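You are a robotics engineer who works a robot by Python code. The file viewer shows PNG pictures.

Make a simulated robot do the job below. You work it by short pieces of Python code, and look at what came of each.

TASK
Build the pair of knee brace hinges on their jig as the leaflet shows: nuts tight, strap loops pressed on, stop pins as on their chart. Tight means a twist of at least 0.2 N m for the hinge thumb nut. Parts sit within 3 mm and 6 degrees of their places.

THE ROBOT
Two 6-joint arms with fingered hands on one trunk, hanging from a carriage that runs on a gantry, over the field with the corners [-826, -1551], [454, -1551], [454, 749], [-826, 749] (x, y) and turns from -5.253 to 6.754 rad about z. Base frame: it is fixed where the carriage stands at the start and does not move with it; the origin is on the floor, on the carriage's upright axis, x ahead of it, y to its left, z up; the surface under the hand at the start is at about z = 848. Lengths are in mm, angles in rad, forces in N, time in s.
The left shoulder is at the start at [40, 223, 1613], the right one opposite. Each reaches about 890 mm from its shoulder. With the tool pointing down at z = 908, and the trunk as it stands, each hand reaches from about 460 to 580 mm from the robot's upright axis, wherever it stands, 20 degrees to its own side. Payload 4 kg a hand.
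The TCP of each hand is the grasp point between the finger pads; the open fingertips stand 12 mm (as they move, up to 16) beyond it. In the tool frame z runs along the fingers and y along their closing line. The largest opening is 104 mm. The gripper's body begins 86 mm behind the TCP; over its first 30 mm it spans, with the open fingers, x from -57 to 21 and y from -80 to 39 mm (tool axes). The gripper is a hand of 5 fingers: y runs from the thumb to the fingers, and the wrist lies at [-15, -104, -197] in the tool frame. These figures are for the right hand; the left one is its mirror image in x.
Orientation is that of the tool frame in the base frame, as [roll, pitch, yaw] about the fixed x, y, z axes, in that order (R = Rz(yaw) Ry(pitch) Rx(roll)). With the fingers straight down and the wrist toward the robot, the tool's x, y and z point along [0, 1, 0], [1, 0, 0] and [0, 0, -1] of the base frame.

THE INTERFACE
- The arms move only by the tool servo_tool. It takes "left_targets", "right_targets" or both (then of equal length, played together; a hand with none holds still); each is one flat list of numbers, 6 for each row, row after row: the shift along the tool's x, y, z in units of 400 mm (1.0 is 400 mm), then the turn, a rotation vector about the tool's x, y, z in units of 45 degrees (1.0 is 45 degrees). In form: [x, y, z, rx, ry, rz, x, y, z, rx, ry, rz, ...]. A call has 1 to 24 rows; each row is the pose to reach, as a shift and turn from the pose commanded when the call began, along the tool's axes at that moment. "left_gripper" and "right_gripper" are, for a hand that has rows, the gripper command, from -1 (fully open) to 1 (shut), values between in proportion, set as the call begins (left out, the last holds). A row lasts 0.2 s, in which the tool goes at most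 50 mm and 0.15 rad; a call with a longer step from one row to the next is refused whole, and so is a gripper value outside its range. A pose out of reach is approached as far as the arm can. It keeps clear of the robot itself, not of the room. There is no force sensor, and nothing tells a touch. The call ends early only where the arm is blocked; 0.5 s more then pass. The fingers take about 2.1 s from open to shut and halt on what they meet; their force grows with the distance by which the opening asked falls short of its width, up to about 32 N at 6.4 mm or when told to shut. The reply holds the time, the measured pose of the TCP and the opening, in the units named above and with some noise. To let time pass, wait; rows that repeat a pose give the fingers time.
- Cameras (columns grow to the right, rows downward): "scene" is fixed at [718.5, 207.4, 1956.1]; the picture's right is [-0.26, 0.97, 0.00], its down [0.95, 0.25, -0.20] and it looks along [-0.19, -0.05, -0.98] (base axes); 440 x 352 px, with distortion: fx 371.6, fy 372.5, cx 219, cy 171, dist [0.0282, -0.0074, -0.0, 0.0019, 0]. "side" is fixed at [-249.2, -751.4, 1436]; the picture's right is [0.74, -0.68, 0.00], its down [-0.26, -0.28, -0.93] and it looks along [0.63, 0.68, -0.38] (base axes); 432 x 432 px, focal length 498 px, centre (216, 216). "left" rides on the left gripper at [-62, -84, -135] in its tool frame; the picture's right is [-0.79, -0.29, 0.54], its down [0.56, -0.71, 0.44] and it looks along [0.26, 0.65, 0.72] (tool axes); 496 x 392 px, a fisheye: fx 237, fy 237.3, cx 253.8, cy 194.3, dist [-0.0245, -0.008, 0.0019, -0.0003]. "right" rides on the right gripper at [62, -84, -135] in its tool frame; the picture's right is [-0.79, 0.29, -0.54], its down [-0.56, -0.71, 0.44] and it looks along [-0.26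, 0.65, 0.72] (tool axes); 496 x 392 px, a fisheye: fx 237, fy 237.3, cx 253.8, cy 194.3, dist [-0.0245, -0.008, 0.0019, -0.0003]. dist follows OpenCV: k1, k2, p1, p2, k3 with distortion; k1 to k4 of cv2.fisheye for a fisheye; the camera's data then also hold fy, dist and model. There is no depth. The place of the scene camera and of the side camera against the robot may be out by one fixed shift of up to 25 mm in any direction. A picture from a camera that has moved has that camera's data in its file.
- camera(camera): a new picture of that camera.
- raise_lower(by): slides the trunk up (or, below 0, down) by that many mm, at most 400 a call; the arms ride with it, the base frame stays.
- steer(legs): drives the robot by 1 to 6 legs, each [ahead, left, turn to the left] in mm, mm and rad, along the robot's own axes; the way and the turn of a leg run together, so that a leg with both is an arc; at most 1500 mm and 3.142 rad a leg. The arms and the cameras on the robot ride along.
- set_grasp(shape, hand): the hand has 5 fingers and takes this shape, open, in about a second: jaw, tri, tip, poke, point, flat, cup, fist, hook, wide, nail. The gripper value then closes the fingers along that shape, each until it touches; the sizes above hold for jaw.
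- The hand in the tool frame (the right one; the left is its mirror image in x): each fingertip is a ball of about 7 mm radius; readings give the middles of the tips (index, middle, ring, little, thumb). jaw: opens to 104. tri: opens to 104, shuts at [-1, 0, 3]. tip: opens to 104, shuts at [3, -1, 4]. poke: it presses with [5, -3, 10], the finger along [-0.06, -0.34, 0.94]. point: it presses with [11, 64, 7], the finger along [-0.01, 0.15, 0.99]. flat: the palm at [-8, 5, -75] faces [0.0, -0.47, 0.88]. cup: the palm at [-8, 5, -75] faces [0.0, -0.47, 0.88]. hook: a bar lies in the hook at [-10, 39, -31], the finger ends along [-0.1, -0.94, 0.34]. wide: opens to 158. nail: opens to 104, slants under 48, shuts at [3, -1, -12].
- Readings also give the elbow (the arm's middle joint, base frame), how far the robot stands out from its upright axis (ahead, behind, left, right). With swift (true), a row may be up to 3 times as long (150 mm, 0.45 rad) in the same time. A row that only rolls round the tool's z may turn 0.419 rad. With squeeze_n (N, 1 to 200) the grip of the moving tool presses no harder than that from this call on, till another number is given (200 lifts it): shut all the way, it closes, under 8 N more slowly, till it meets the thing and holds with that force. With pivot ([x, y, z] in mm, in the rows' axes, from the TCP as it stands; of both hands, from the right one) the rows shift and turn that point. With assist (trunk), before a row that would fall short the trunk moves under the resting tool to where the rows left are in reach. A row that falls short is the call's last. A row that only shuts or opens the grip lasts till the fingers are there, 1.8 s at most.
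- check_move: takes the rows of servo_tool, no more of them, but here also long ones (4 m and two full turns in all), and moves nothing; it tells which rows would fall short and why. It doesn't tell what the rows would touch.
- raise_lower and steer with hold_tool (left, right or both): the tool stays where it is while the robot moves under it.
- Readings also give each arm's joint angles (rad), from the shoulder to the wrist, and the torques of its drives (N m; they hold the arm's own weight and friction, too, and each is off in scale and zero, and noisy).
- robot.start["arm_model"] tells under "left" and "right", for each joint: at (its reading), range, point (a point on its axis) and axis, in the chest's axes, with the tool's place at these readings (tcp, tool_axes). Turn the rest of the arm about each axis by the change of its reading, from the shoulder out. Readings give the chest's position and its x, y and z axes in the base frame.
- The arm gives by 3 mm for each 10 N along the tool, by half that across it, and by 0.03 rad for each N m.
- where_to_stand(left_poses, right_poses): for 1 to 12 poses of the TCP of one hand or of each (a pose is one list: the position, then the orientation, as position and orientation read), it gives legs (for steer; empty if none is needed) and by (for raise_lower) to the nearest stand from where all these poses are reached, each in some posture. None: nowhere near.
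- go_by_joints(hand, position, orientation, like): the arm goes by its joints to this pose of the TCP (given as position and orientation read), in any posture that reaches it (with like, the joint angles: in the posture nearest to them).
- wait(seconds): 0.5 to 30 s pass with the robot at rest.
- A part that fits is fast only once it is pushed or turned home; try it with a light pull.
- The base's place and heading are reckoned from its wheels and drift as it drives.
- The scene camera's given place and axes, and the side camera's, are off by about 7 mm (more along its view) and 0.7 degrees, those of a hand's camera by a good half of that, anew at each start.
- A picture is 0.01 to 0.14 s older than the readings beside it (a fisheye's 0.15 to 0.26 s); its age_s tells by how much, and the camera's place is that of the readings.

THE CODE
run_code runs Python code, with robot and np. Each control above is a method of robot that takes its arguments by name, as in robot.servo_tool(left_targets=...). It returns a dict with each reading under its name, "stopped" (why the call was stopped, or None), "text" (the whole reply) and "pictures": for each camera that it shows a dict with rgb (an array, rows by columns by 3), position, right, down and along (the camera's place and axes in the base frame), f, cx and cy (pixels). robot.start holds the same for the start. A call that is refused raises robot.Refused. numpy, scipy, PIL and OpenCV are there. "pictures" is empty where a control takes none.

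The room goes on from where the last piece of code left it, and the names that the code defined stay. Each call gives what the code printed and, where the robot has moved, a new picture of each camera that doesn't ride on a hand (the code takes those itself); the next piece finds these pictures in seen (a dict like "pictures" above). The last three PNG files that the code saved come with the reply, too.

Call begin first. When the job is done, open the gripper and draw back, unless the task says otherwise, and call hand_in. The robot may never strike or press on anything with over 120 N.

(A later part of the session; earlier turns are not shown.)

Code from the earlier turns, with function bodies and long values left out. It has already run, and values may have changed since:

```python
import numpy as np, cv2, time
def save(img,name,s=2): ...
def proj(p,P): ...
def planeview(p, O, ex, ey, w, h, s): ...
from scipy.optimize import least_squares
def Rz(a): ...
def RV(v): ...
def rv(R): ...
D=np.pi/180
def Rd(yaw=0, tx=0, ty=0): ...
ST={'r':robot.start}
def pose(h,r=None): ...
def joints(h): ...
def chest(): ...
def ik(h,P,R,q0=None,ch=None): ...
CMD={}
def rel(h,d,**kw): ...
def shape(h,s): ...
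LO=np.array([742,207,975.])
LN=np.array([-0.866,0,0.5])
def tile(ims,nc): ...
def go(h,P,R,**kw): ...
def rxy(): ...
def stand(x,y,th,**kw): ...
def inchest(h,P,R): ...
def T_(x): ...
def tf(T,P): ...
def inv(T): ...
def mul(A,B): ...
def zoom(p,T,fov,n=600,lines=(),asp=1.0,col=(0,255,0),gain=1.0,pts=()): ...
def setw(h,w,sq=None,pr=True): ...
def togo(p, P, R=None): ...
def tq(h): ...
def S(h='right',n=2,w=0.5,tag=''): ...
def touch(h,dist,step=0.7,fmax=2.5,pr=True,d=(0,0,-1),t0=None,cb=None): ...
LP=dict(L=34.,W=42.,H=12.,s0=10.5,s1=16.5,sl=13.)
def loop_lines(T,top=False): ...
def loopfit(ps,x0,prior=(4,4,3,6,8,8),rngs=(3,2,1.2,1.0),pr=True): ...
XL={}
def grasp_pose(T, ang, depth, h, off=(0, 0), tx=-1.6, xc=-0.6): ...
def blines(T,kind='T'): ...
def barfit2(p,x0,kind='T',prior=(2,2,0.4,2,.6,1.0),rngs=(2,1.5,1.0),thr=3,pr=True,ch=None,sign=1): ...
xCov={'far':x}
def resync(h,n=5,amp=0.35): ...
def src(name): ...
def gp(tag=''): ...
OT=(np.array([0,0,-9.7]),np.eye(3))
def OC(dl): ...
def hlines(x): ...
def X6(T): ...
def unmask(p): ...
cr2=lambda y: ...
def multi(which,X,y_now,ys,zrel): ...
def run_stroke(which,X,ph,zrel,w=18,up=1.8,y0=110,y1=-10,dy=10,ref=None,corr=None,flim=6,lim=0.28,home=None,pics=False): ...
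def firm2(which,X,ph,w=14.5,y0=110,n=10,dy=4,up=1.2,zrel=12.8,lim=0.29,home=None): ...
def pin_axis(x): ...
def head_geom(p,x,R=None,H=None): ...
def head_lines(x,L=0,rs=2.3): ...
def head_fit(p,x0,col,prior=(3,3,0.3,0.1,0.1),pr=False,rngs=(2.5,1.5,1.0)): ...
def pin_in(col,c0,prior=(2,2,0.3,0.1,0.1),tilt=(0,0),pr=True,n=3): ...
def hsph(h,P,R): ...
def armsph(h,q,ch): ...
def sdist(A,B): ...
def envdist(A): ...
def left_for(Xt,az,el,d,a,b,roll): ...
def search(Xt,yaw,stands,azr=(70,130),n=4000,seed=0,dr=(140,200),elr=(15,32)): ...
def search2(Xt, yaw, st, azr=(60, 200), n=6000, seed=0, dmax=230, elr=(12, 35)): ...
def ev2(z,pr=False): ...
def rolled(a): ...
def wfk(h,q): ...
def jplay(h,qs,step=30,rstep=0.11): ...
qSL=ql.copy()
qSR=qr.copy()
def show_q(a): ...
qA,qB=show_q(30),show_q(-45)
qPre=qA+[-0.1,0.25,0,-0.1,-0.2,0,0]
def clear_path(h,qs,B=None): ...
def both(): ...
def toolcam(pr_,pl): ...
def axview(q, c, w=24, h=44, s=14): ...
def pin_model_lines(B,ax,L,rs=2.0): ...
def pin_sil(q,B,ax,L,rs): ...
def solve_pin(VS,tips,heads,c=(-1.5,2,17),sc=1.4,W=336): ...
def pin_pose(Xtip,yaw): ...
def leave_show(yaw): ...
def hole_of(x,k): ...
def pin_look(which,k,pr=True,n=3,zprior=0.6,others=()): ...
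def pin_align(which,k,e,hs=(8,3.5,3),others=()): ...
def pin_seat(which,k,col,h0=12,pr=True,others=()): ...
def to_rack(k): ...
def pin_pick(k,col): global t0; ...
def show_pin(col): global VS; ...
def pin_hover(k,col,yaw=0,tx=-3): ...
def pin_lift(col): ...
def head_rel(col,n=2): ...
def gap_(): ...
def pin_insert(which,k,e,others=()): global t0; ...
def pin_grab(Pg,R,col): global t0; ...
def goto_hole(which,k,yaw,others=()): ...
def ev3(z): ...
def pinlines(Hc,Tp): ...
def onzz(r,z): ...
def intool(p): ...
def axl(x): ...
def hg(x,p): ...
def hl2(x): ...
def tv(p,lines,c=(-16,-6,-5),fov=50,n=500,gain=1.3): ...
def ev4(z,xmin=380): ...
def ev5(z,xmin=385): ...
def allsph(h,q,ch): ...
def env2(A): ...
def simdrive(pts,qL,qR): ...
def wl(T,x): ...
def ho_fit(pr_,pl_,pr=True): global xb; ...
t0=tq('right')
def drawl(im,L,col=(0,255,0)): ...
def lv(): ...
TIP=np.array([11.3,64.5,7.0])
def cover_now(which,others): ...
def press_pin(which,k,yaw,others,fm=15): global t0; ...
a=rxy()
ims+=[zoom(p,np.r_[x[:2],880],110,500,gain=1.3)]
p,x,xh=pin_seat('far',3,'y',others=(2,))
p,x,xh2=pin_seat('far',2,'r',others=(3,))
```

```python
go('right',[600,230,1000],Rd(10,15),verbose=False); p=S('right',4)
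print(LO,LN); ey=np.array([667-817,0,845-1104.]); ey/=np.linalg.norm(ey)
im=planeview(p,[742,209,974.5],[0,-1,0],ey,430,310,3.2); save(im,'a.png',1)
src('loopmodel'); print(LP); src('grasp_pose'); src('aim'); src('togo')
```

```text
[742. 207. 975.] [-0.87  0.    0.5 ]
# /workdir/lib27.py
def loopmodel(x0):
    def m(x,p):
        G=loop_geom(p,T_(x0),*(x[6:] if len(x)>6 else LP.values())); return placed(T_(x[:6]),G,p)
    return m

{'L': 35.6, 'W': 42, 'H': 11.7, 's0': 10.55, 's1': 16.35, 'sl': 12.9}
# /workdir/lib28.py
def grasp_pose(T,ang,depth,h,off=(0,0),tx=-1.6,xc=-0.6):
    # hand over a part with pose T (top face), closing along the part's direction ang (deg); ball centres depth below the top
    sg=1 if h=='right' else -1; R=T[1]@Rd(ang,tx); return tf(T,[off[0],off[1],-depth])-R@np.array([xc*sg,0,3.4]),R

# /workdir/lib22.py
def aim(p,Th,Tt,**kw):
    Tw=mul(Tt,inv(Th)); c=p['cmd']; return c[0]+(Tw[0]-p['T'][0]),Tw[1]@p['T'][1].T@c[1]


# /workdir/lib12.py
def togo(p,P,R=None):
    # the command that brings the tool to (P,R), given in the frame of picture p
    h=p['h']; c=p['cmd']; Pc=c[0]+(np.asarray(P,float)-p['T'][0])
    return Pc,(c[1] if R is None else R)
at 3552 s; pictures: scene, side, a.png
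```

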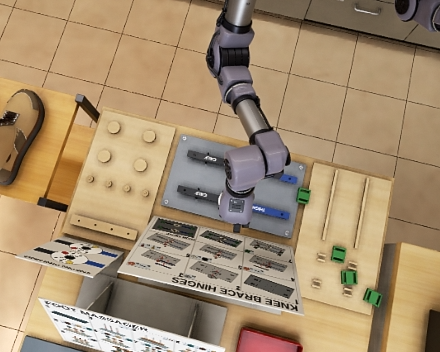

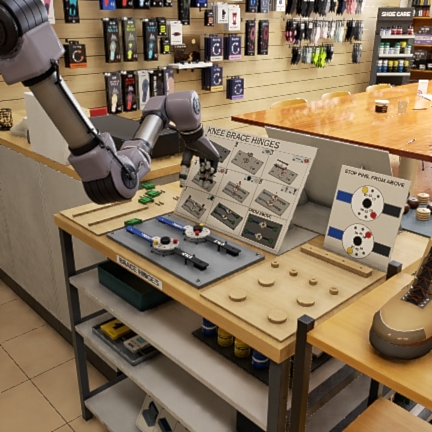

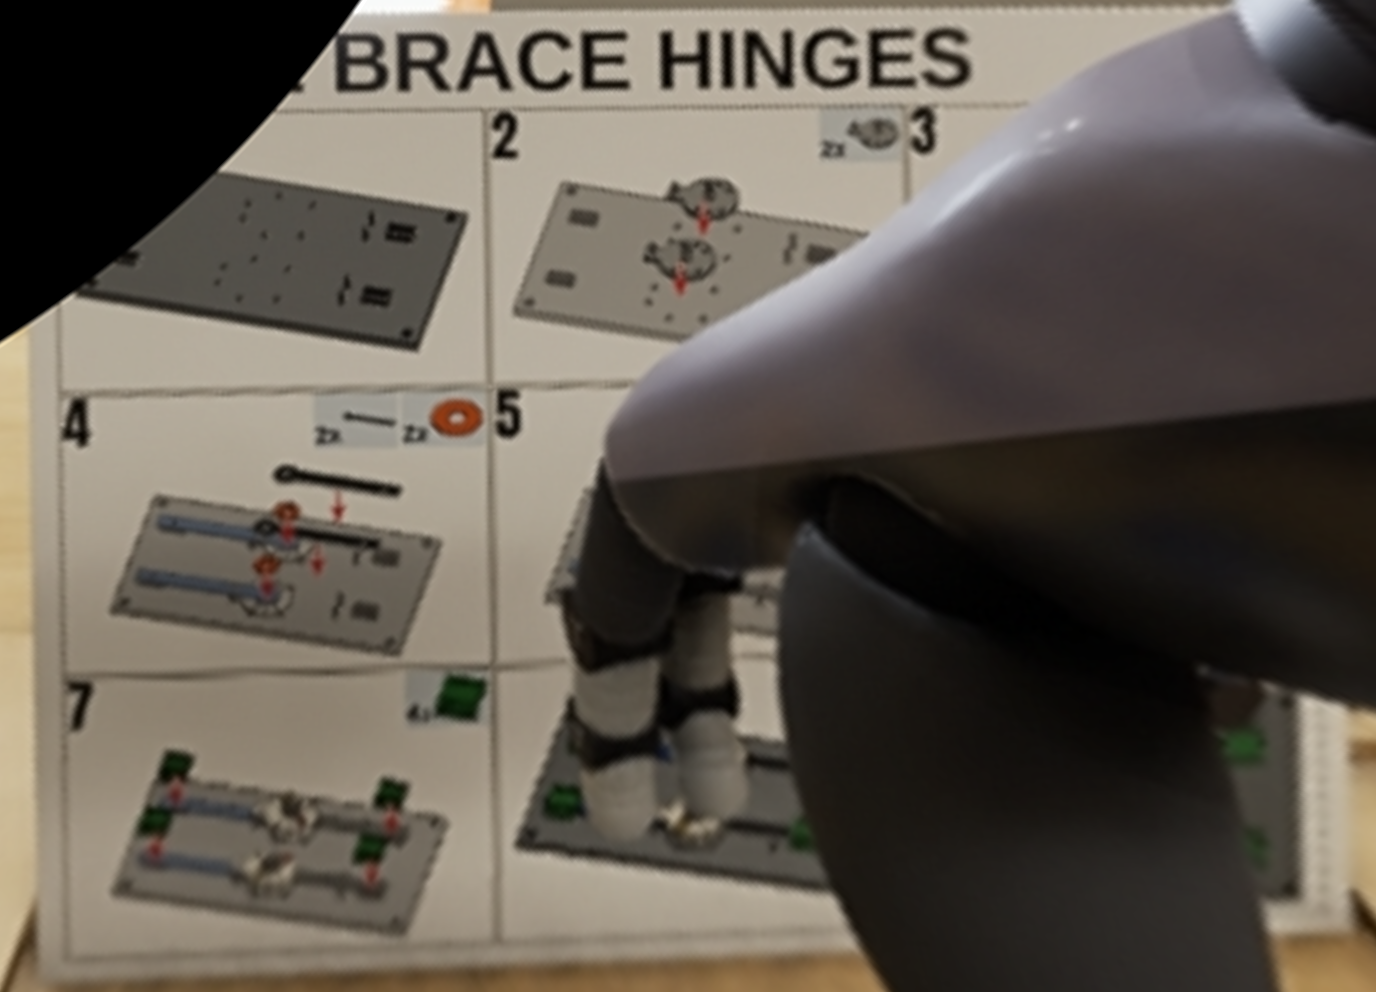

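```python
go('right',[520,230,1000],Rd(0),verbose=False)
qPk,e,m=ik('left',*inchest('left',[300,330,-395],Rd(0,-20,0)),np.array([-0.94,0.64,0,2.35,0.43,-0.52,-0.98])); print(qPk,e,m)
qm=np.array([-0.3,0.4,0,2.3,1.3,-0.8,-1.3]); print(clear_path('left',[qm,qPk],allsph('right',joints('right'),chest())))
jplay('left',[qm,qPk])
go('right',*inchest('right',[450,-400,-440],Rd(-30)),verbose=False)
stand(-78,529,30*D)
TA=T_(XL['A'][:6]); Pg,Rg=grasp_pose(TA,-90,4,'right'); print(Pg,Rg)
setw('right',66,sq=200,pr=False); go('right',Pg+[0,0,35],Rg,verbose=False); resync('right'); p=S('right',3)
x,ob=loopfit([p],XL['A'][:6]); pA=p; xA=x
save(tile([zoom(p,x[:3],90,600,gain=1.3),zoom(p,x[:3],90,600,lines=loop_lines(T_(x)),gain=1.3)],2),'a.png',1); src('loop_geom')
```

```text
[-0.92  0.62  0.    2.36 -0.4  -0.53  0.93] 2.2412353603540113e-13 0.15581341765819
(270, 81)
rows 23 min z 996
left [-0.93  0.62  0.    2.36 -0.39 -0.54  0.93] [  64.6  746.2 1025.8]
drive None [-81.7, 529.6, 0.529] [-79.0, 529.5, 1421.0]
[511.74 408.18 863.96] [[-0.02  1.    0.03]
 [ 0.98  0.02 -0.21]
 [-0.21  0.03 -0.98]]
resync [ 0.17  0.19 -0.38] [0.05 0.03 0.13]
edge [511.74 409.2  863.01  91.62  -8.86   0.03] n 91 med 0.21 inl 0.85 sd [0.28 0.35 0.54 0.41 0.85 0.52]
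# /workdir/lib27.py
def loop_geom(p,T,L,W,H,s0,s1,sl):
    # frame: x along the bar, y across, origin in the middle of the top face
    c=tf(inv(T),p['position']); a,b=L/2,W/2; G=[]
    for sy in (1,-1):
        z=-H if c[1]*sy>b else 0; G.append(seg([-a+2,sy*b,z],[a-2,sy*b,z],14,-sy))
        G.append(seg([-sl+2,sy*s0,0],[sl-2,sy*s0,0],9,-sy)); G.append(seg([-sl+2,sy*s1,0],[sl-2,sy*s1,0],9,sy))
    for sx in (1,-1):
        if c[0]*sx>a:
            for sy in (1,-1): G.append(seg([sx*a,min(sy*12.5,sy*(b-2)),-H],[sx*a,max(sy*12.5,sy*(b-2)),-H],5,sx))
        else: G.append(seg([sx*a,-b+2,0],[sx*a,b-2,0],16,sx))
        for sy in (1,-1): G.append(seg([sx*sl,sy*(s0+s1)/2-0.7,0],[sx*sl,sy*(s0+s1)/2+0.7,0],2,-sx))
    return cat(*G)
at 3567 s; pictures: scene, side, a.png
```

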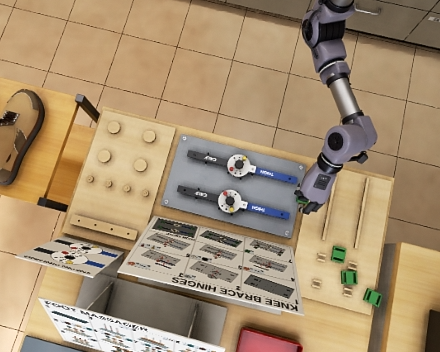

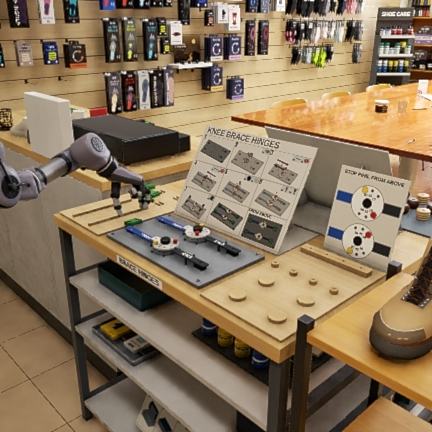

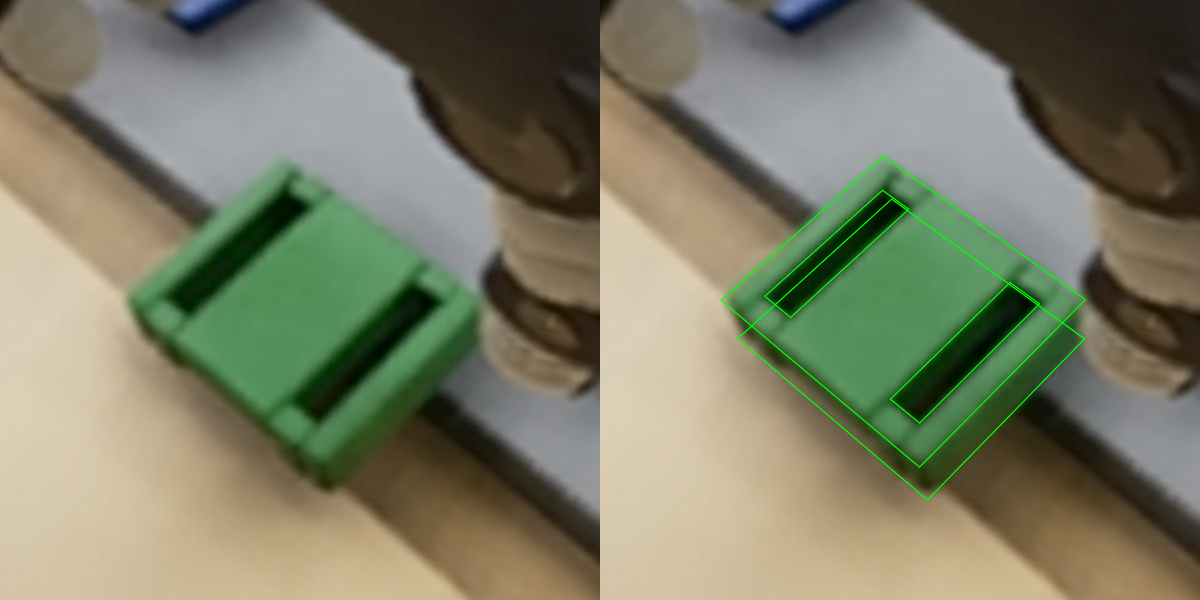

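```python
def lview(p,x,fov=80,n=500): return [zoom(p,x[:3],fov,n,gain=1.3),zoom(p,x[:3],fov,n,lines=loop_lines(T_(x),top=True),gain=1.3)]
Pg,Rg=grasp_pose(T_(xA),-90,4,'right'); go('right',*togo(pA,Pg-Rg[:,2]*16,Rg),step=10,verbose=False); p=S('right',3)
x,ob=loopfit([p,pA],xA); x1,ob=loopfit([p],x,prior=(2,2,0.5,2,1.5,1.5)); pA2=p; xA=x1
Pg,Rg=grasp_pose(T_(xA),-90,4,'right'); print(Pg,np.array(ST['r']['right_fingertips'])[[0,1,4]])
save(tile(lview(p,xA),2),'a.png',1)
```

```text
edge [512.11 408.78 862.15  91.44  -9.41  -0.54] n 175 med 0.21 inl 0.85 sd [0.2  0.23 0.37 0.28 0.55 0.37]
edge [512.15 408.73 861.98  91.22  -9.52  -0.76] n 84 med 0.17 inl 0.86 sd [0.21 0.24 0.35 0.37 0.63 0.43]
[512.05 409.22 861.28] [[  8.7  40.9   3.9]
 [ -9.6  39.9   4.6]
 [  0.4 -41.    3. ]]
at 3568 s; pictures: scene, side, a.png
```

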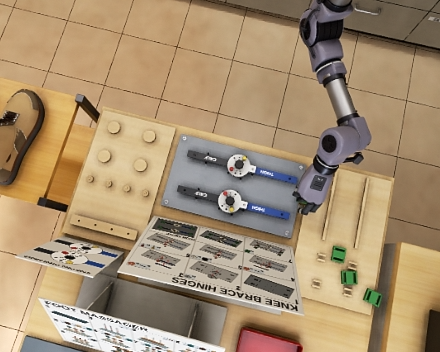

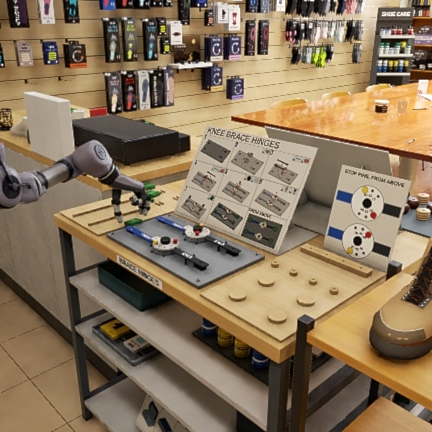

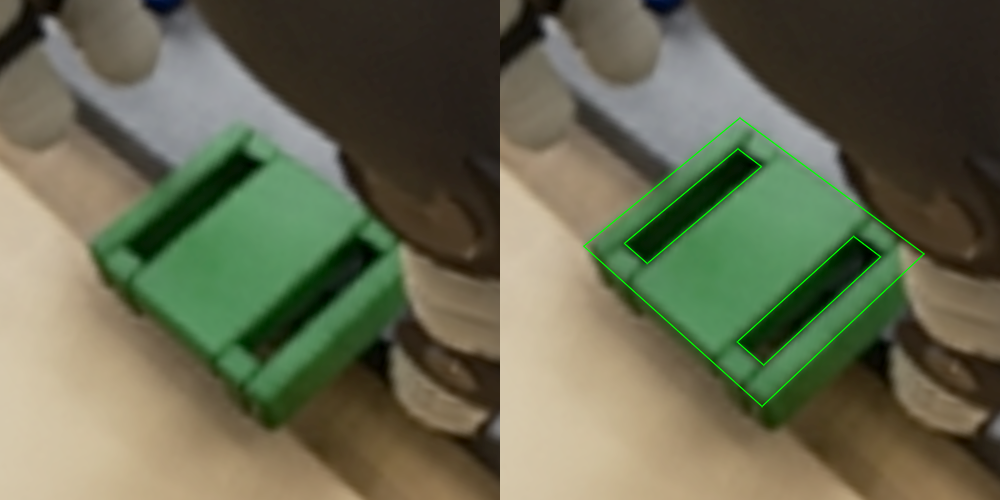

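```python
def loop_in(x0T,h='right',prior=(1.5,1.5,1.0,2,3,3),n=3,pr=True):
    # fit of the held loop; x0T: its guessed pose in the tool frame
    p=S(h,n); x,ob=loopfit([p],X6(mul(p['T'],x0T)),prior=prior,rngs=(2.5,1.5,1.0),pr=False); Th=mul(inv(p['T']),T_(x))
    if pr: print('loop in tool',Th[0],'rot',rv(Th[1]@RLH.T)/D,'n',ob[0][2].sum(),'world',x)
    return p,x,Th
RLH=Rd(-90).T   # loop's axes in the tool when square
setw('right',58,sq=200,pr=False)
Pc,Rc=togo(pA2,Pg-Rg[:,2]*5,Rg); go('right',Pc,Rc,step=4,verbose=False); hit=touch('right',5,0.7,2.5,d=Rg[:,2]); t0=tq('right')
p=S('right',3); x,ob=loopfit([p],xA,prior=(2,2,0.5,2,1,1)); Th=mul(inv(p['T']),T_(x)); print(Th[0],rv(Th[1]@RLH.T)/D)
save(tile(lview(p,x),2),'a.png',1)
```

```text
touch 865.1:0.2 864.4:0.9 863.7:2.4 863.0:0.4 862.4:1.3 861.7:-0.4 861.0:-0.0 F [-0.18 -0.13  0.01] read [512.2 409.7 860.4] 
edge [511.87 408.07 861.74  91.48 -10.24  -0.25] n 65 med 0.20 inl 0.80 sd [0.27 0.24 0.39 0.42 0.65 0.42]
[-2.65  0.02 -1.16] [ 2.13 -0.59 -0.45]
at 3575 s; pictures: scene, side, a.png
```

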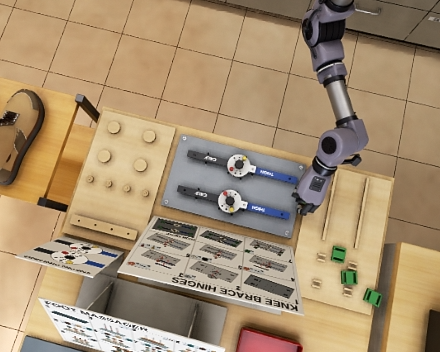

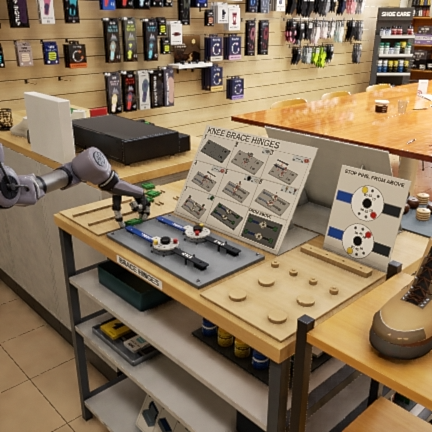

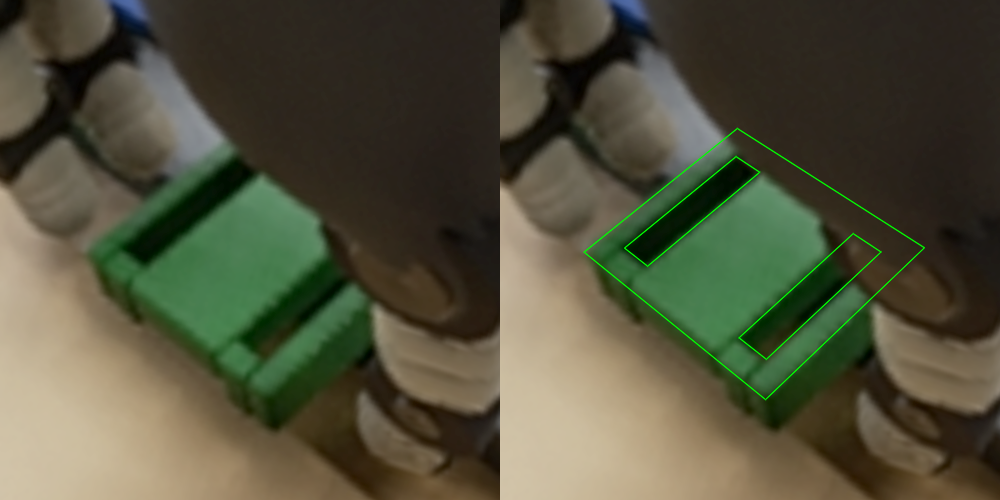

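```python
rel('right',CMD['right'][1]@[-2.3,0,0],verbose=False)
for w in (46,36): setw('right',w,sq=8,pr=False); gp()
Th0=(np.array([-0.4,0,-1.1]),Th[1]); p,x,Th=loop_in(Th0); ims=lview(p,x)
rel('right',[0,0,25],step=4,verbose=False); gp(); p,x,Th=loop_in(Th); ims+=lview(p,x)
save(tile(ims,2),'a.png',1)
```

```text
gap 61.2 w 46.1 [8.1, 29.6, 3.9, -9.8, 30.4, 4.0, 0.2, -31.2, 2.6] F [-1.   0.9  1.5]
 gap 53.7 w 38.3 [7.3, 25.6, 4.8, -10.7, 26.2, 3.8, 0.5, -27.8, 2.8] F [-0.1  0.8  0.7]
loop in tool [ 0.1   0.85 -0.65] rot [ 2.66 -2.64  0.53] n 35 world [513.52 409.13 863.33  90.38 -12.26   0.25]
 gap 53.7 w 38.3 [7.3, 25.6, 4.8, -10.7, 26.2, 3.8, 0.5, -27.8, 2.8] F [0.2 0.6 0.5]
loop in tool [ 0.41  0.77 -0.74] rot [ 3.88 -2.18  1.  ] n 38 world [513.67 409.48 886.29  89.89 -11.83   1.49]
at 3581 s; pictures: scene, side, a.png
```

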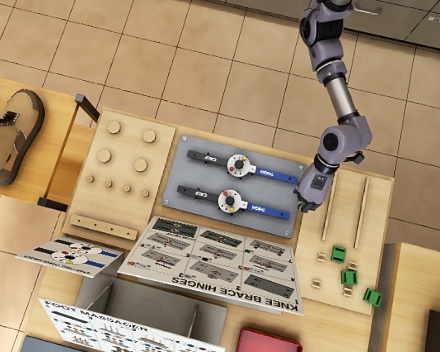

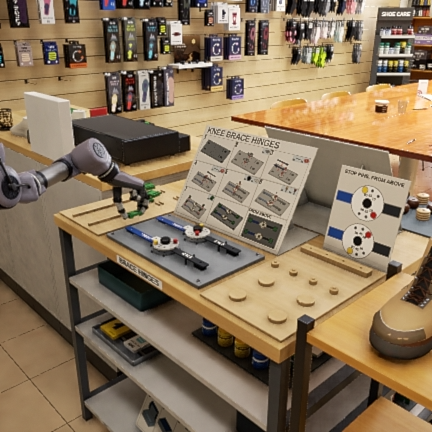

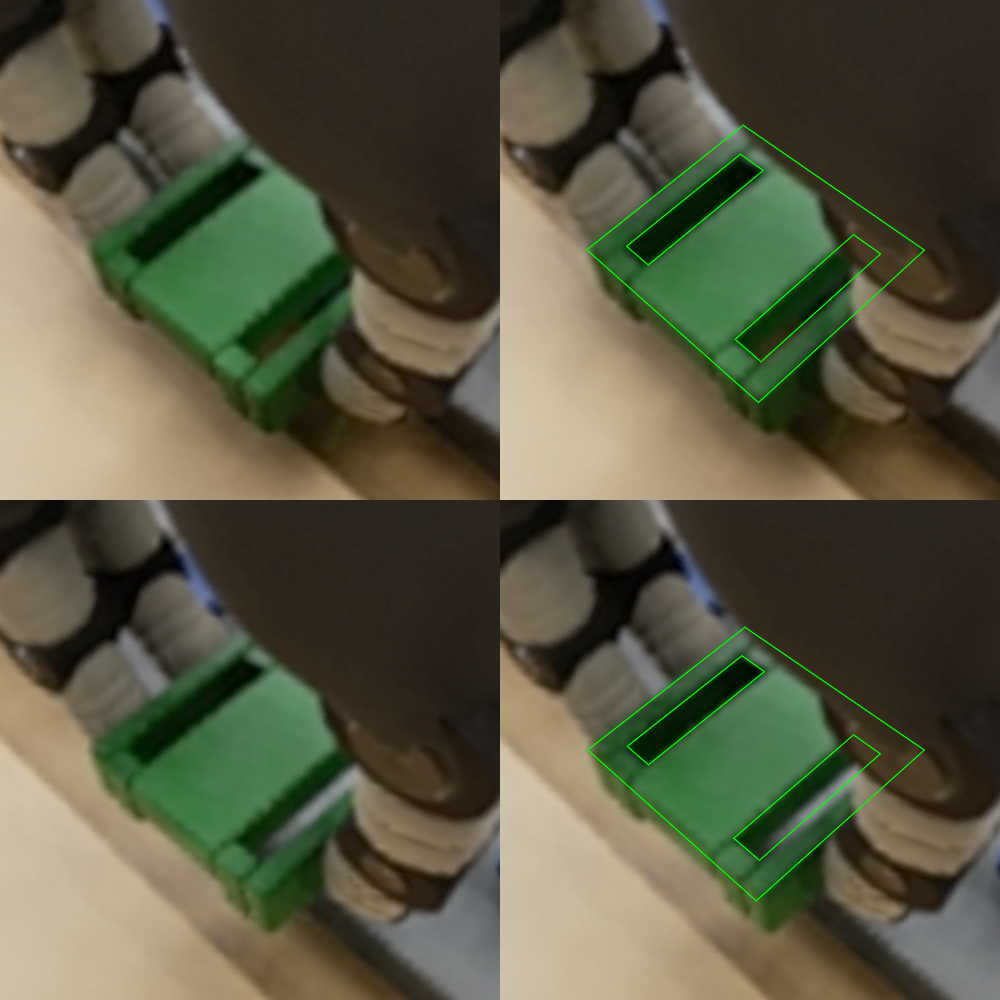

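```python
go('right',[512,409,990],Rd(0),step=15,verbose=False); stand(60,380,10*D)
print(clear_path('left',[qm,qSL],allsph('right',joints('right'),chest()))); jplay('left',[qm,qSL])
Bl=allsph('left',joints('left'),chest()); c_=clear_path('right',[qPre,qA,qSR,qB],Bl); print(c_); assert c_[0]>=28 and c_[1]>20
jplay('right',[qPre,qA]); vs=[both()]; jplay('right',[qSR]); vs.append(both()); jplay('right',[qB]); vs.append(both())
VS=[toolcam(*v_) for v_ in vs]; save(tile([axview(q,[0,0,6],66,56,8)[0] for q in VS],3),'a.png',1); gp(); print([q['position'].round() for q in VS])
```

```text
drive None [58.6, 383.7, 0.174] [58.0, 382.4, 1420.4]
(325, 80)
rows 23 min z 996
left [ 0.14 -0.07  0.    2.27  1.98 -0.97 -1.63] [ 481.   464.2 1385.7]
(33, 67)
rows 26 min z 973
right [-0.05  0.01  0.    2.33  1.86 -1.15 -1.43] [ 433.4  455.7 1273.8]
rows 5 min z 1274
right [ 0.11  0.07  0.    2.29  1.88 -1.39 -1.75] [ 435.6  454.8 1275. ]
rows 8 min z 1275
right [ 0.29 -0.    0.    2.36  1.67 -1.83 -2.12] [ 437.3  453.2 1274.9]
 gap 52.6 w 38.0 [7.3, 25.6, 4.8, -10.2, 26.4, 3.9, 0.2, -26.6, 3.0] F [  4.9 -23.8   3.3]
[array([55., 13., 61.]), array([43., 42., 61.]), array([ 2., 61., 61.])]
at 3604 s; pictures: scene, side, a.png
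```

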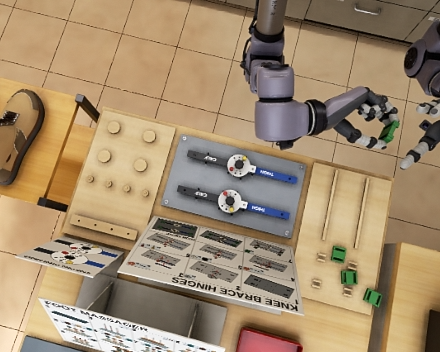

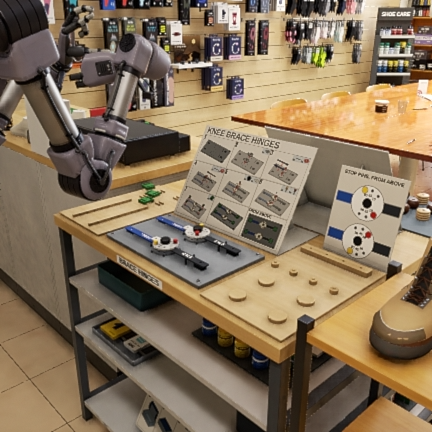

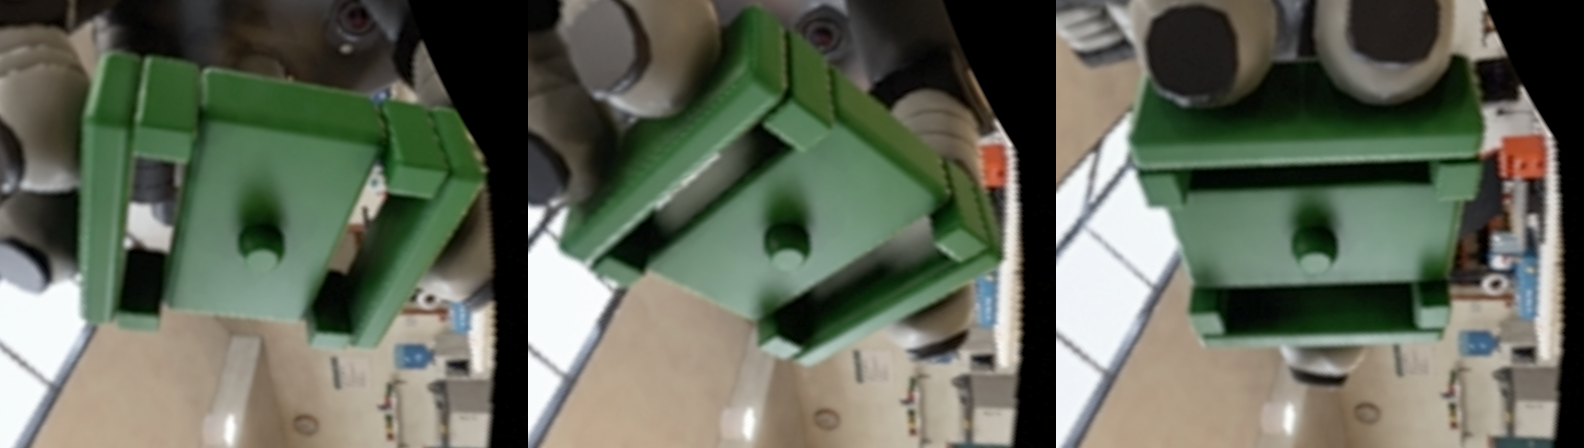

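```python
AV=[axview(q,[0,0,8],60,50,13) for q in VS]
for k,n in enumerate('abc'):
    im=(255*(AV[k][0]/255.)**(1/1.3)).astype(np.uint8); save(im,n+'.png',1)
```

```text
at 3604 s; pictures: a.png, b.png, c.png
```

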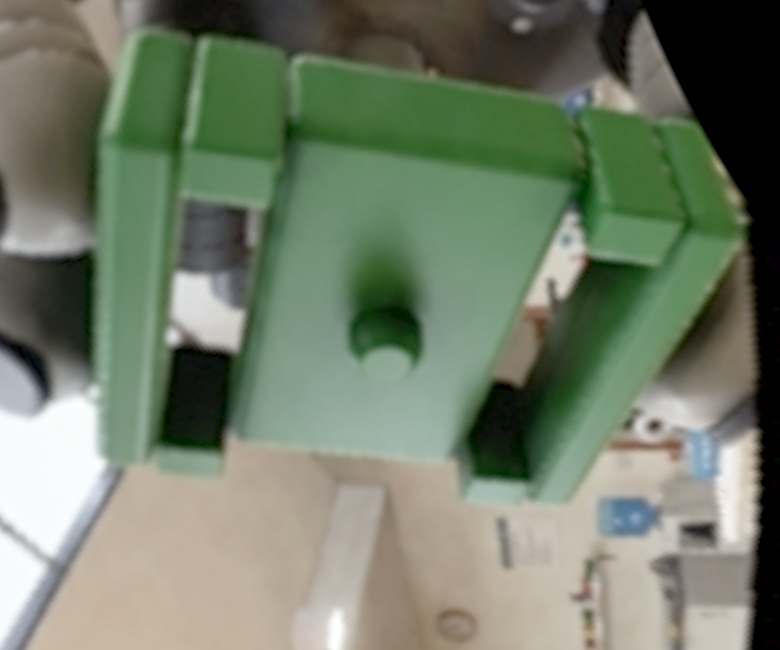

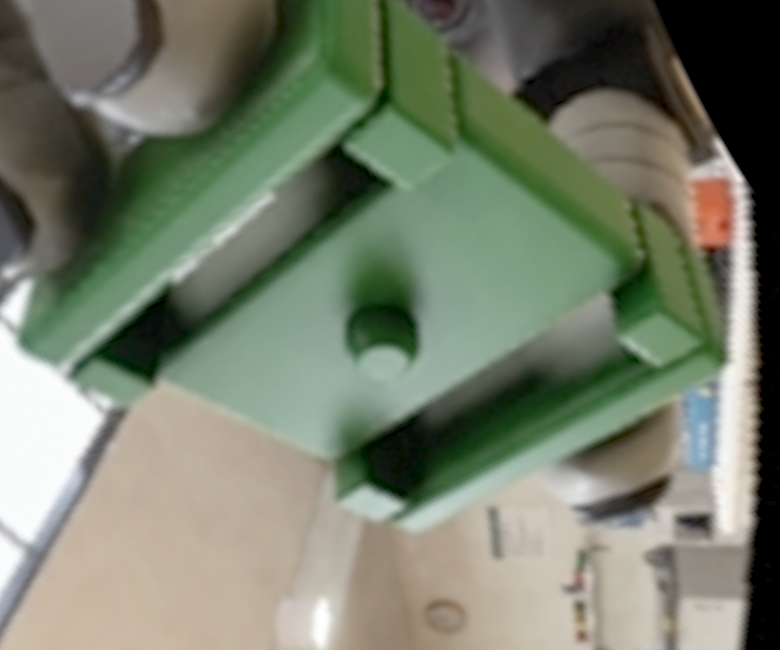

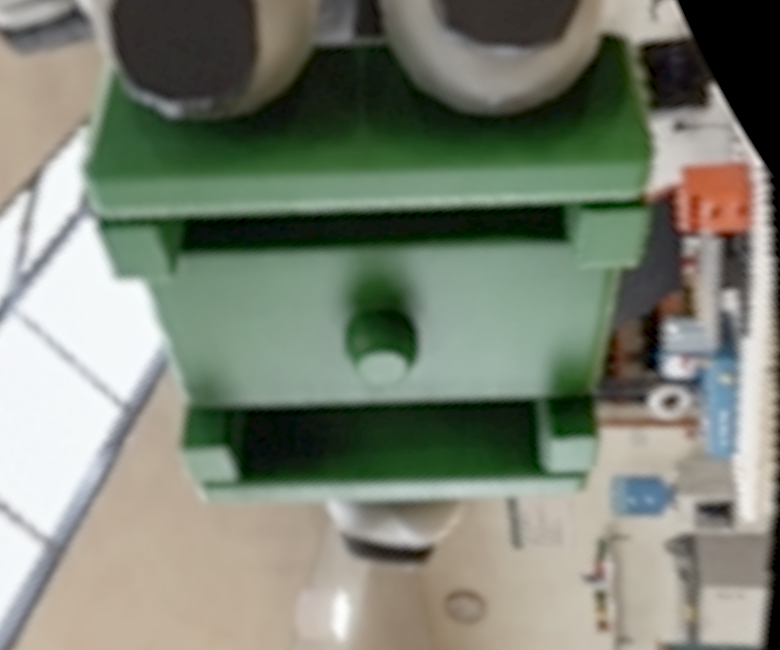

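```python
obs=[(0,'f',1,1,(228,179)),(0,'f',1,-1,(634,237)),(0,'f',-1,1,(190,460)),(0,'f',-1,-1,(497,490)),(0,'p',0,0,(386,362)),(0,'c',1,1,(289,138)),(0,'c',1,-1,(581,182)),(0,'c',-1,1,(229,436)),(0,'c',-1,-1,(462,461)),(0,'t',1,1,(293,56)),(0,'t',1,-1,(573,103)),
(1,'f',1,1,(396,147)),(1,'f',1,-1,(659,340)),(1,'f',-1,1,(112,380)),(1,'f',-1,-1,(370,501)),(1,'p',0,0,(382,361)),(1,'c',1,-1,(640,268)),(1,'c',-1,1,(157,377)),
(2,'f',1,1,(612,236)),(2,'f',-1,1,(137,250)),(2,'f',1,-1,(573,454)),(2,'f',-1,-1,(210,464)),(2,'p',0,0,(382,366))]
def fobs(z):
    P0=z[:3]; R=RV(z[3:6]*D); fx,fy,H,hp,a,b,t=z[6:13]; sh=z[13:].reshape(3,3); r=[]
    for k,ty,sx,sy,u in obs:
        X={'f':[sx*fx,sy*fy,H],'p':[0,0,hp],'c':[sx*a,sy*b,t],'t':[sx*a,sy*b,0.3]}[ty]; r.append((AV[k][1](P0+R@np.array(X)+sh[k])-u)/(2. if ty in 'fp' else 4.))
    return np.r_[np.concatenate(r),sh.ravel()/0.6,(a-17.8)/0.3]
s=least_squares(fobs,np.r_[0,0,-1,0,0,0,15.4,13.5,12,14,17.8,10.5,8,np.zeros(9)]); print(s.x[:6],'geom',s.x[6:13],'sh',s.x[13:],'rms',np.sqrt((s.fun**2).mean()))
p=vs[1][0]; x,ob=loopfit([unmask(p)],X6(mul(p['T'],Th)),prior=(1.5,1.5,1,2,3,3),rngs=(2.5,1.5,1)); Th2=mul(inv(p['T']),T_(x)); print(Th2[0],rv(Th2[1]@RLH.T)/D); src('unmask')
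```

```text
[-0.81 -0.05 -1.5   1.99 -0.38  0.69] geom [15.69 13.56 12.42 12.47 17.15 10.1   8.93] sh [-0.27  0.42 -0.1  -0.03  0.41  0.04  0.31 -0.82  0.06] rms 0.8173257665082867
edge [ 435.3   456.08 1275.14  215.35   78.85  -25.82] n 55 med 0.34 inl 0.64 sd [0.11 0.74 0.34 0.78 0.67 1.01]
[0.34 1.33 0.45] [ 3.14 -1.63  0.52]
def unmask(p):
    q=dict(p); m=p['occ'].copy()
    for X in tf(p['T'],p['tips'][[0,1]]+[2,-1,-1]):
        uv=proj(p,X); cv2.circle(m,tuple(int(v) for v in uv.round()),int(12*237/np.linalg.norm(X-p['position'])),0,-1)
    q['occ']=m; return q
at 3604 s; pictures: none, as the robot has not moved
```

```python
ThL=(np.array([0.3,0.3,-0.9]),RV(np.array([2.3,-0.8,0.6])*D)@RLH)
leave_show(0); stand(-5,183,30*D)
def loop_target(xh,kind,up):
    T=mul(T_(xh[:6]),OT if kind=='T' else OC(xh[6] if len(xh)>6 else 0)); return T,tf(T,[158 if kind=='T' else 138,0,up])
src('OC'); xF=np.r_[584.5,200.4,872.5,90.3,0,0,0]; Tb,Xh=loop_target(xF,'C',0); print(Xh,X6(Tb))
Tt=(Xh+[0,0,12.5+32],Rz(90.3*D)); Tw=mul(Tt,inv(ThL)); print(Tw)
go('right',Tw[0]+[0,0,20],Tw[1],step=20,verbose=False); go('right',*Tw,step=10,verbose=False); resync('right'); p=S('right',3); gp()
save(tile([zoom(p,Xh+[0,30,15],170,600,gain=1.4),zoom(p,Xh+[0,30,15],170,600,lines=hlines(xF)+loop_lines(mul(p['T'],ThL),True),gain=1.4)],2),'a.png',1)
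```

```text
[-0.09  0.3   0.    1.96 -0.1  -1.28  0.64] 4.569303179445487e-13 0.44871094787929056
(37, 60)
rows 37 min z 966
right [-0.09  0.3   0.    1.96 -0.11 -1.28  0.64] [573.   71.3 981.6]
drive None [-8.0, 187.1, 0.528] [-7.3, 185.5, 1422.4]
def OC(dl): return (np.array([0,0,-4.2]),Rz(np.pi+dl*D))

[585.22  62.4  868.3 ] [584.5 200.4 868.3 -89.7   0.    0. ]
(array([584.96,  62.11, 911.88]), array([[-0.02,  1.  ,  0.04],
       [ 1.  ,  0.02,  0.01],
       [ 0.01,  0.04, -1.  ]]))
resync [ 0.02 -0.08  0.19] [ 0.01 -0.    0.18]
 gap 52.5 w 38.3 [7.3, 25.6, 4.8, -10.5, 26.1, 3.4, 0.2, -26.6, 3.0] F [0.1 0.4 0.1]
at 3622 s; pictures: scene, side, a.png
```

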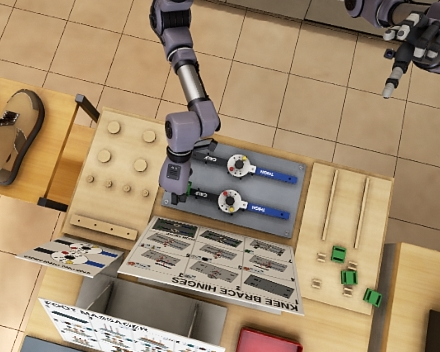

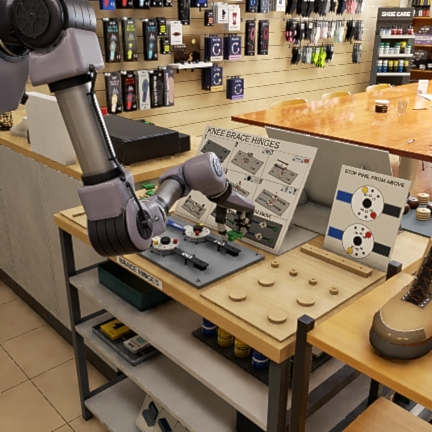

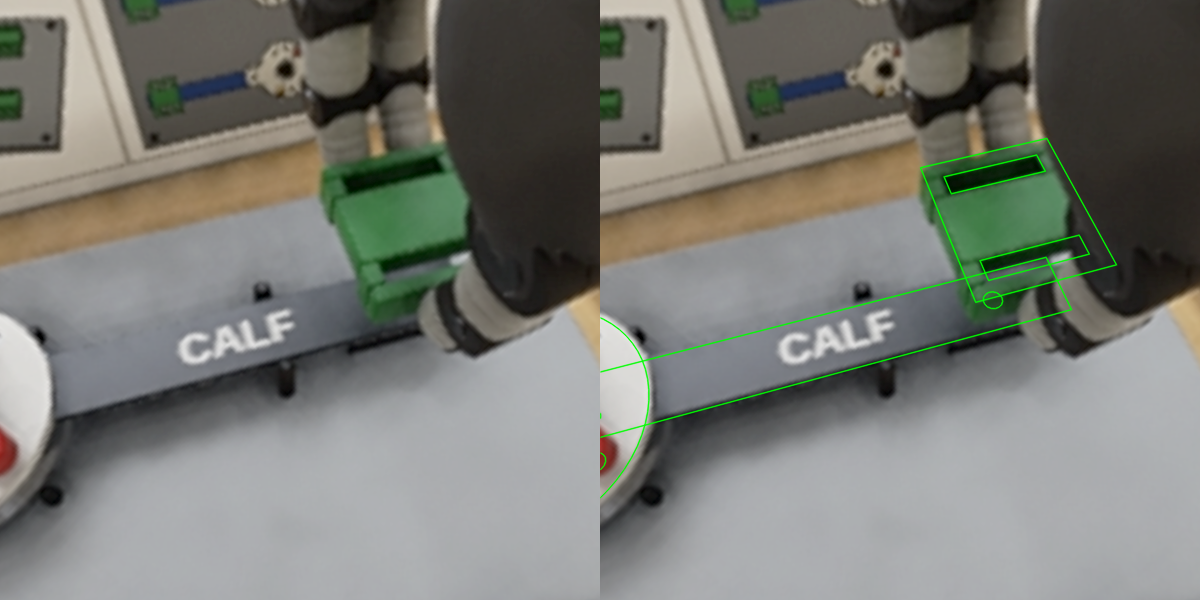

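```python
pH=p; rel('right',[0,-42,-8],step=15,verbose=False); pR=S('right',4)
def barview(p,T,c=115,w=110,h=44,s=9,gain=1.5):
    im=planeview(p,tf(T,[c,0,0]),T[1][:,0],-T[1][:,1],w,h,s); return (255*(im/255.)**(1/gain)).astype(np.uint8)
xb_,ob=barfit2(pR,X6(Tb),'C'); TbR=T_(xb_)
def mark(im,L,c=115,s=9):
    im=im.copy(); H,W=im.shape[:2]
    for l in L: cv2.polylines(im,[((np.c_[(l[:,0]-c)*s+(W-1)/2,-l[:,1]*s+(H-1)/2])*16).round().astype(np.int32)],False,(0,255,0),1,cv2.LINE_AA,4)
    return im
I3=(np.zeros(3),np.eye(3))
save(tile([barview(pR,TbR),mark(barview(pR,TbR),blines(I3,'C')),barview(pH,TbR)],1),'a.png',1); src('planeview'); src('occ_of')
```

```text
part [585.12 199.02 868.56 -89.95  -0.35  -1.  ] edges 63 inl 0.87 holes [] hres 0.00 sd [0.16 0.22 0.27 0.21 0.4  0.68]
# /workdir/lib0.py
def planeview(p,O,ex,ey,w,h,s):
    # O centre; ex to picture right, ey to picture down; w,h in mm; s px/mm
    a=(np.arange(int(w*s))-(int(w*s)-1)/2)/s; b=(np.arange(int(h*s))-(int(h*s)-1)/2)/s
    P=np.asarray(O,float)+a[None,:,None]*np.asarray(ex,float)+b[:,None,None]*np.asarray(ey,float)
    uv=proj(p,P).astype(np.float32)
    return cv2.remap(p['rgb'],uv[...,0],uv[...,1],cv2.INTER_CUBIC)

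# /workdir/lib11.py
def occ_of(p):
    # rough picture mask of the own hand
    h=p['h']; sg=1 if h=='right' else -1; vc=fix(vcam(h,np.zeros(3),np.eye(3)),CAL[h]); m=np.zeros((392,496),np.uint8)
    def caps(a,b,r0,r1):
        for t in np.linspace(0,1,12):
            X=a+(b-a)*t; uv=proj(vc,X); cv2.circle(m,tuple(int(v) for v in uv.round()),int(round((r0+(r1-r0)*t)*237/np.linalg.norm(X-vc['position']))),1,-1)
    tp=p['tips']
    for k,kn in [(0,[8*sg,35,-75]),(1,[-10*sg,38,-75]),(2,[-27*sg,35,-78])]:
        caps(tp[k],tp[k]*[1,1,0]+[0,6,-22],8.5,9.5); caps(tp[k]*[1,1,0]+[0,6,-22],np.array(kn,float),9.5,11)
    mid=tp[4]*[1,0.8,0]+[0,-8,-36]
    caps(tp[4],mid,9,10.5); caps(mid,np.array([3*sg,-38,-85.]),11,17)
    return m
at 3623 s; pictures: scene, side, a.png
```

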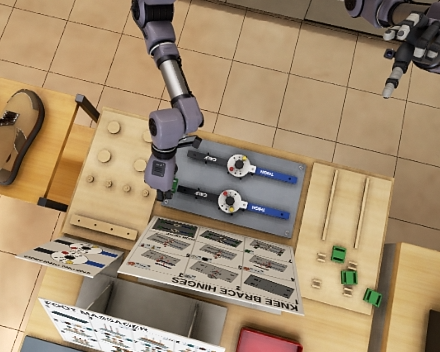

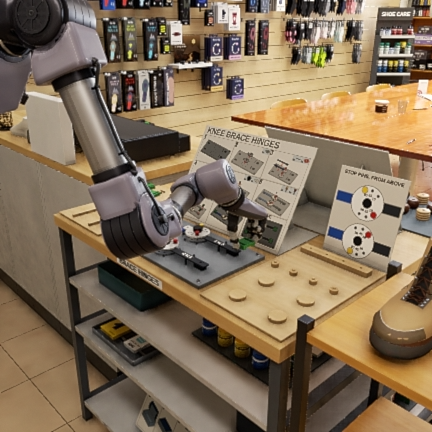

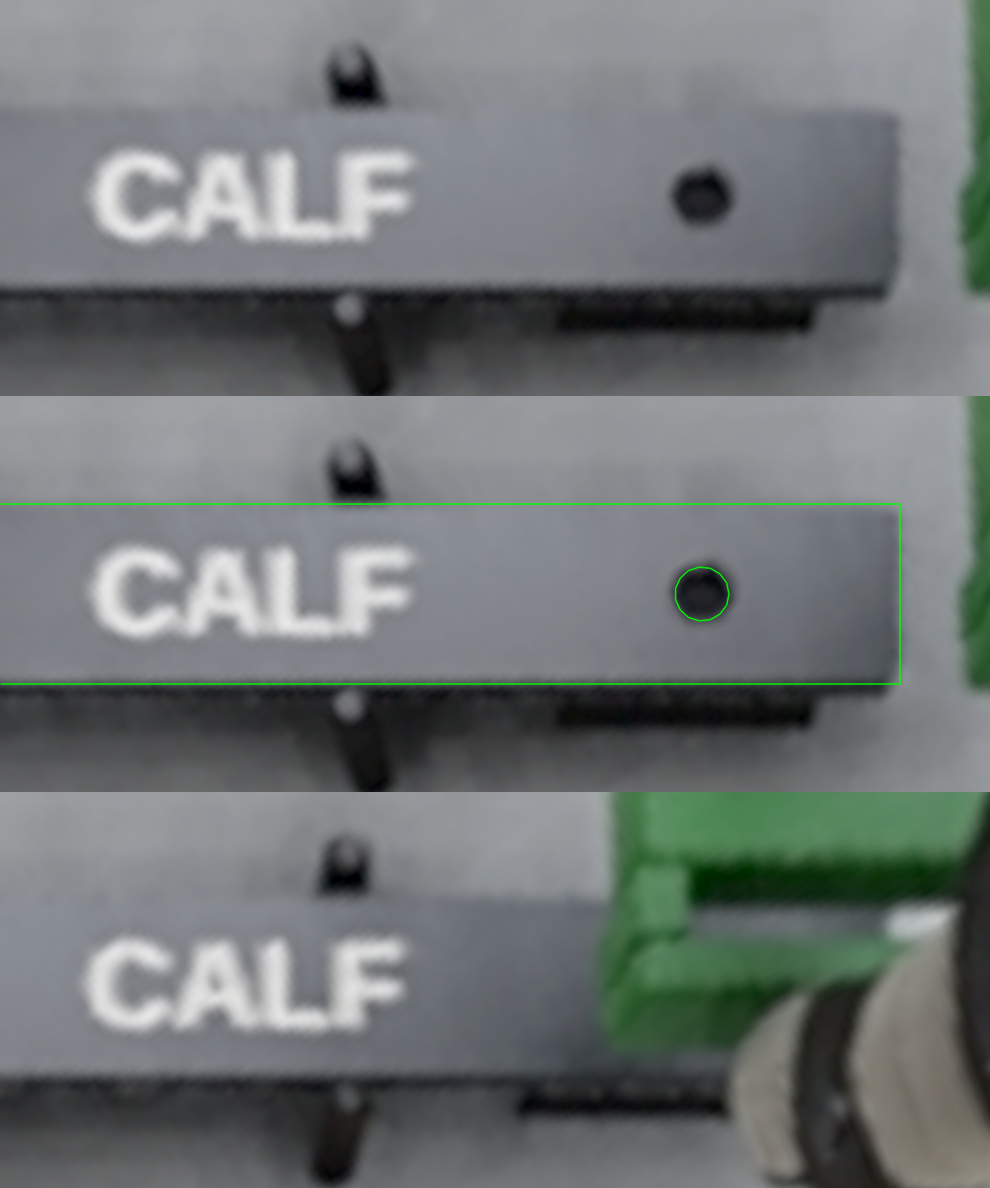

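```python
from scipy.optimize import minimize
def samp(p,P):
    uv=proj(p,P).astype(np.float32); g=p['rgb'][...,:2].astype(np.float32).mean(2); return cv2.remap(g,uv[...,0],uv[...,1],cv2.INTER_CUBIC)
def mkref(p,T,hole,xr,yr=(-7.5,7.5)):
    X,Y=np.meshgrid(np.arange(xr[0],xr[1],0.5),np.arange(yr[0],yr[1]+.1,0.5)); G=np.stack([X,Y,0*X],-1)
    v=samp(p,G@T[1].T+T[0]); v=v-cv2.GaussianBlur(v,(0,0),8); return dict(G=G,v=(v-v.mean())/v.std(),T=T,hole=np.array(hole,float))
def bar_track(p,ref,dz=0,rng=3):
    T=ref['T']; G=ref['G']; c=G.reshape(-1,3).mean(0)
    def Tof(z): R=T[1]@Rz(z[2]*D); return (T[0]+T[1]@(c+[z[0],z[1],dz])-R@c,R)
    def f(z):
        Tz=Tof(z); v=samp(p,G@Tz[1].T+Tz[0]); v=v-cv2.GaussianBlur(v,(0,0),8); return -((v-v.mean())/v.std()*ref['v']).mean()+0.02*z[2]**2
    g=min(((f([a,b,0]),a,b) for a in np.arange(-rng,rng+.1,1.) for b in np.arange(-rng,rng+.1,1.)))
    s=minimize(f,[g[1],g[2],0],method='Nelder-Mead',options=dict(initial_simplex=np.array([g[1],g[2],0])+np.r_[np.zeros((1,3)),np.eye(3)*0.5],xatol=0.02,fatol=1e-4)); return Tof(s.x),-s.fun,s.x
REF=mkref(pR,TbR,[138.05,0.1,0],(66,110))
def loop_look(h='right',n=3,pr=True,zp=0.15,contact=None):
    # peg tip against the hole, in the bar's axes; the loop's depth in the hand is taken from ThL
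    p=S(h,n); q=unmask(p) if h=='right' else p
    x0=X6(mul(p['T'],ThL)); x,ob=loopfit([q],x0,prior=(1.5,1.5,zp,1.5,0.7,0.7),rngs=(2.5,1.5,1.0),pr=False); Tl=T_(x); Th=mul(inv(p['T']),Tl)
    Tb,sc,z=bar_track(p,REF); peg=tf(Tl,[0,0,-12.5]); e=tf(inv(Tb),peg)-REF['hole']
    if contact is not None:
        Tb,sc,z=bar_track(p,REF,dz=e[2]-contact); e=tf(inv(Tb),peg)-REF['hole']
    yaw=(x[3]-X6(Tb)[3]+90)%180-90; ew=Tb[1]@e
    if pr: print('peg-hole(world)',ew,'yaw %.1f'%yaw,'tilt',x[4:],'| in tool',Th[0],rv(Th[1]@RLH.T)/D,'n',ob[0][2].sum(),'| text %.2f'%sc,z)
    return p,Tl,Tb,ew,yaw
def lshow(p,Tl,Tb,kind='C',fov=90):
    X=tf(Tb,REF['hole']+[-8,0,6]); return [zoom(p,X,fov,550,gain=1.5),zoom(p,X,fov,550,lines=loop_lines(Tl,True)+blines(Tb,kind),gain=1.5)]
rel('right',[0,42,-10],step=12,verbose=False); p,Tl,Tb,ew,yaw=loop_look()
go('right',CMD['right'][0]-ew+[0,0,4],Rz(-yaw*D)@CMD['right'][1],step=4,verbose=False); p,Tl,Tb,ew,yaw=loop_look()
save(tile(lshow(p,Tl,Tb),2),'a.png',1)
```

```text
peg-hole(world) [-0.98  1.3  12.07] yaw 0.4 tilt [-0.01  0.77] | in tool [ 0.65  0.32 -0.83] [ 3.04 -0.78  0.62] n 64 | text 0.99 [-0.03  0.81 -0.02]
peg-hole(world) [ 0.49 -0.75  4.51] yaw -0.2 tilt [-0.26  0.84] | in tool [ 0.73  0.26 -0.84] [ 3.07 -1.09  0.72] n 64 | text 0.99 [-0.6  0.6  0. ]
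at 3627 s; pictures: scene, side, a.png
```

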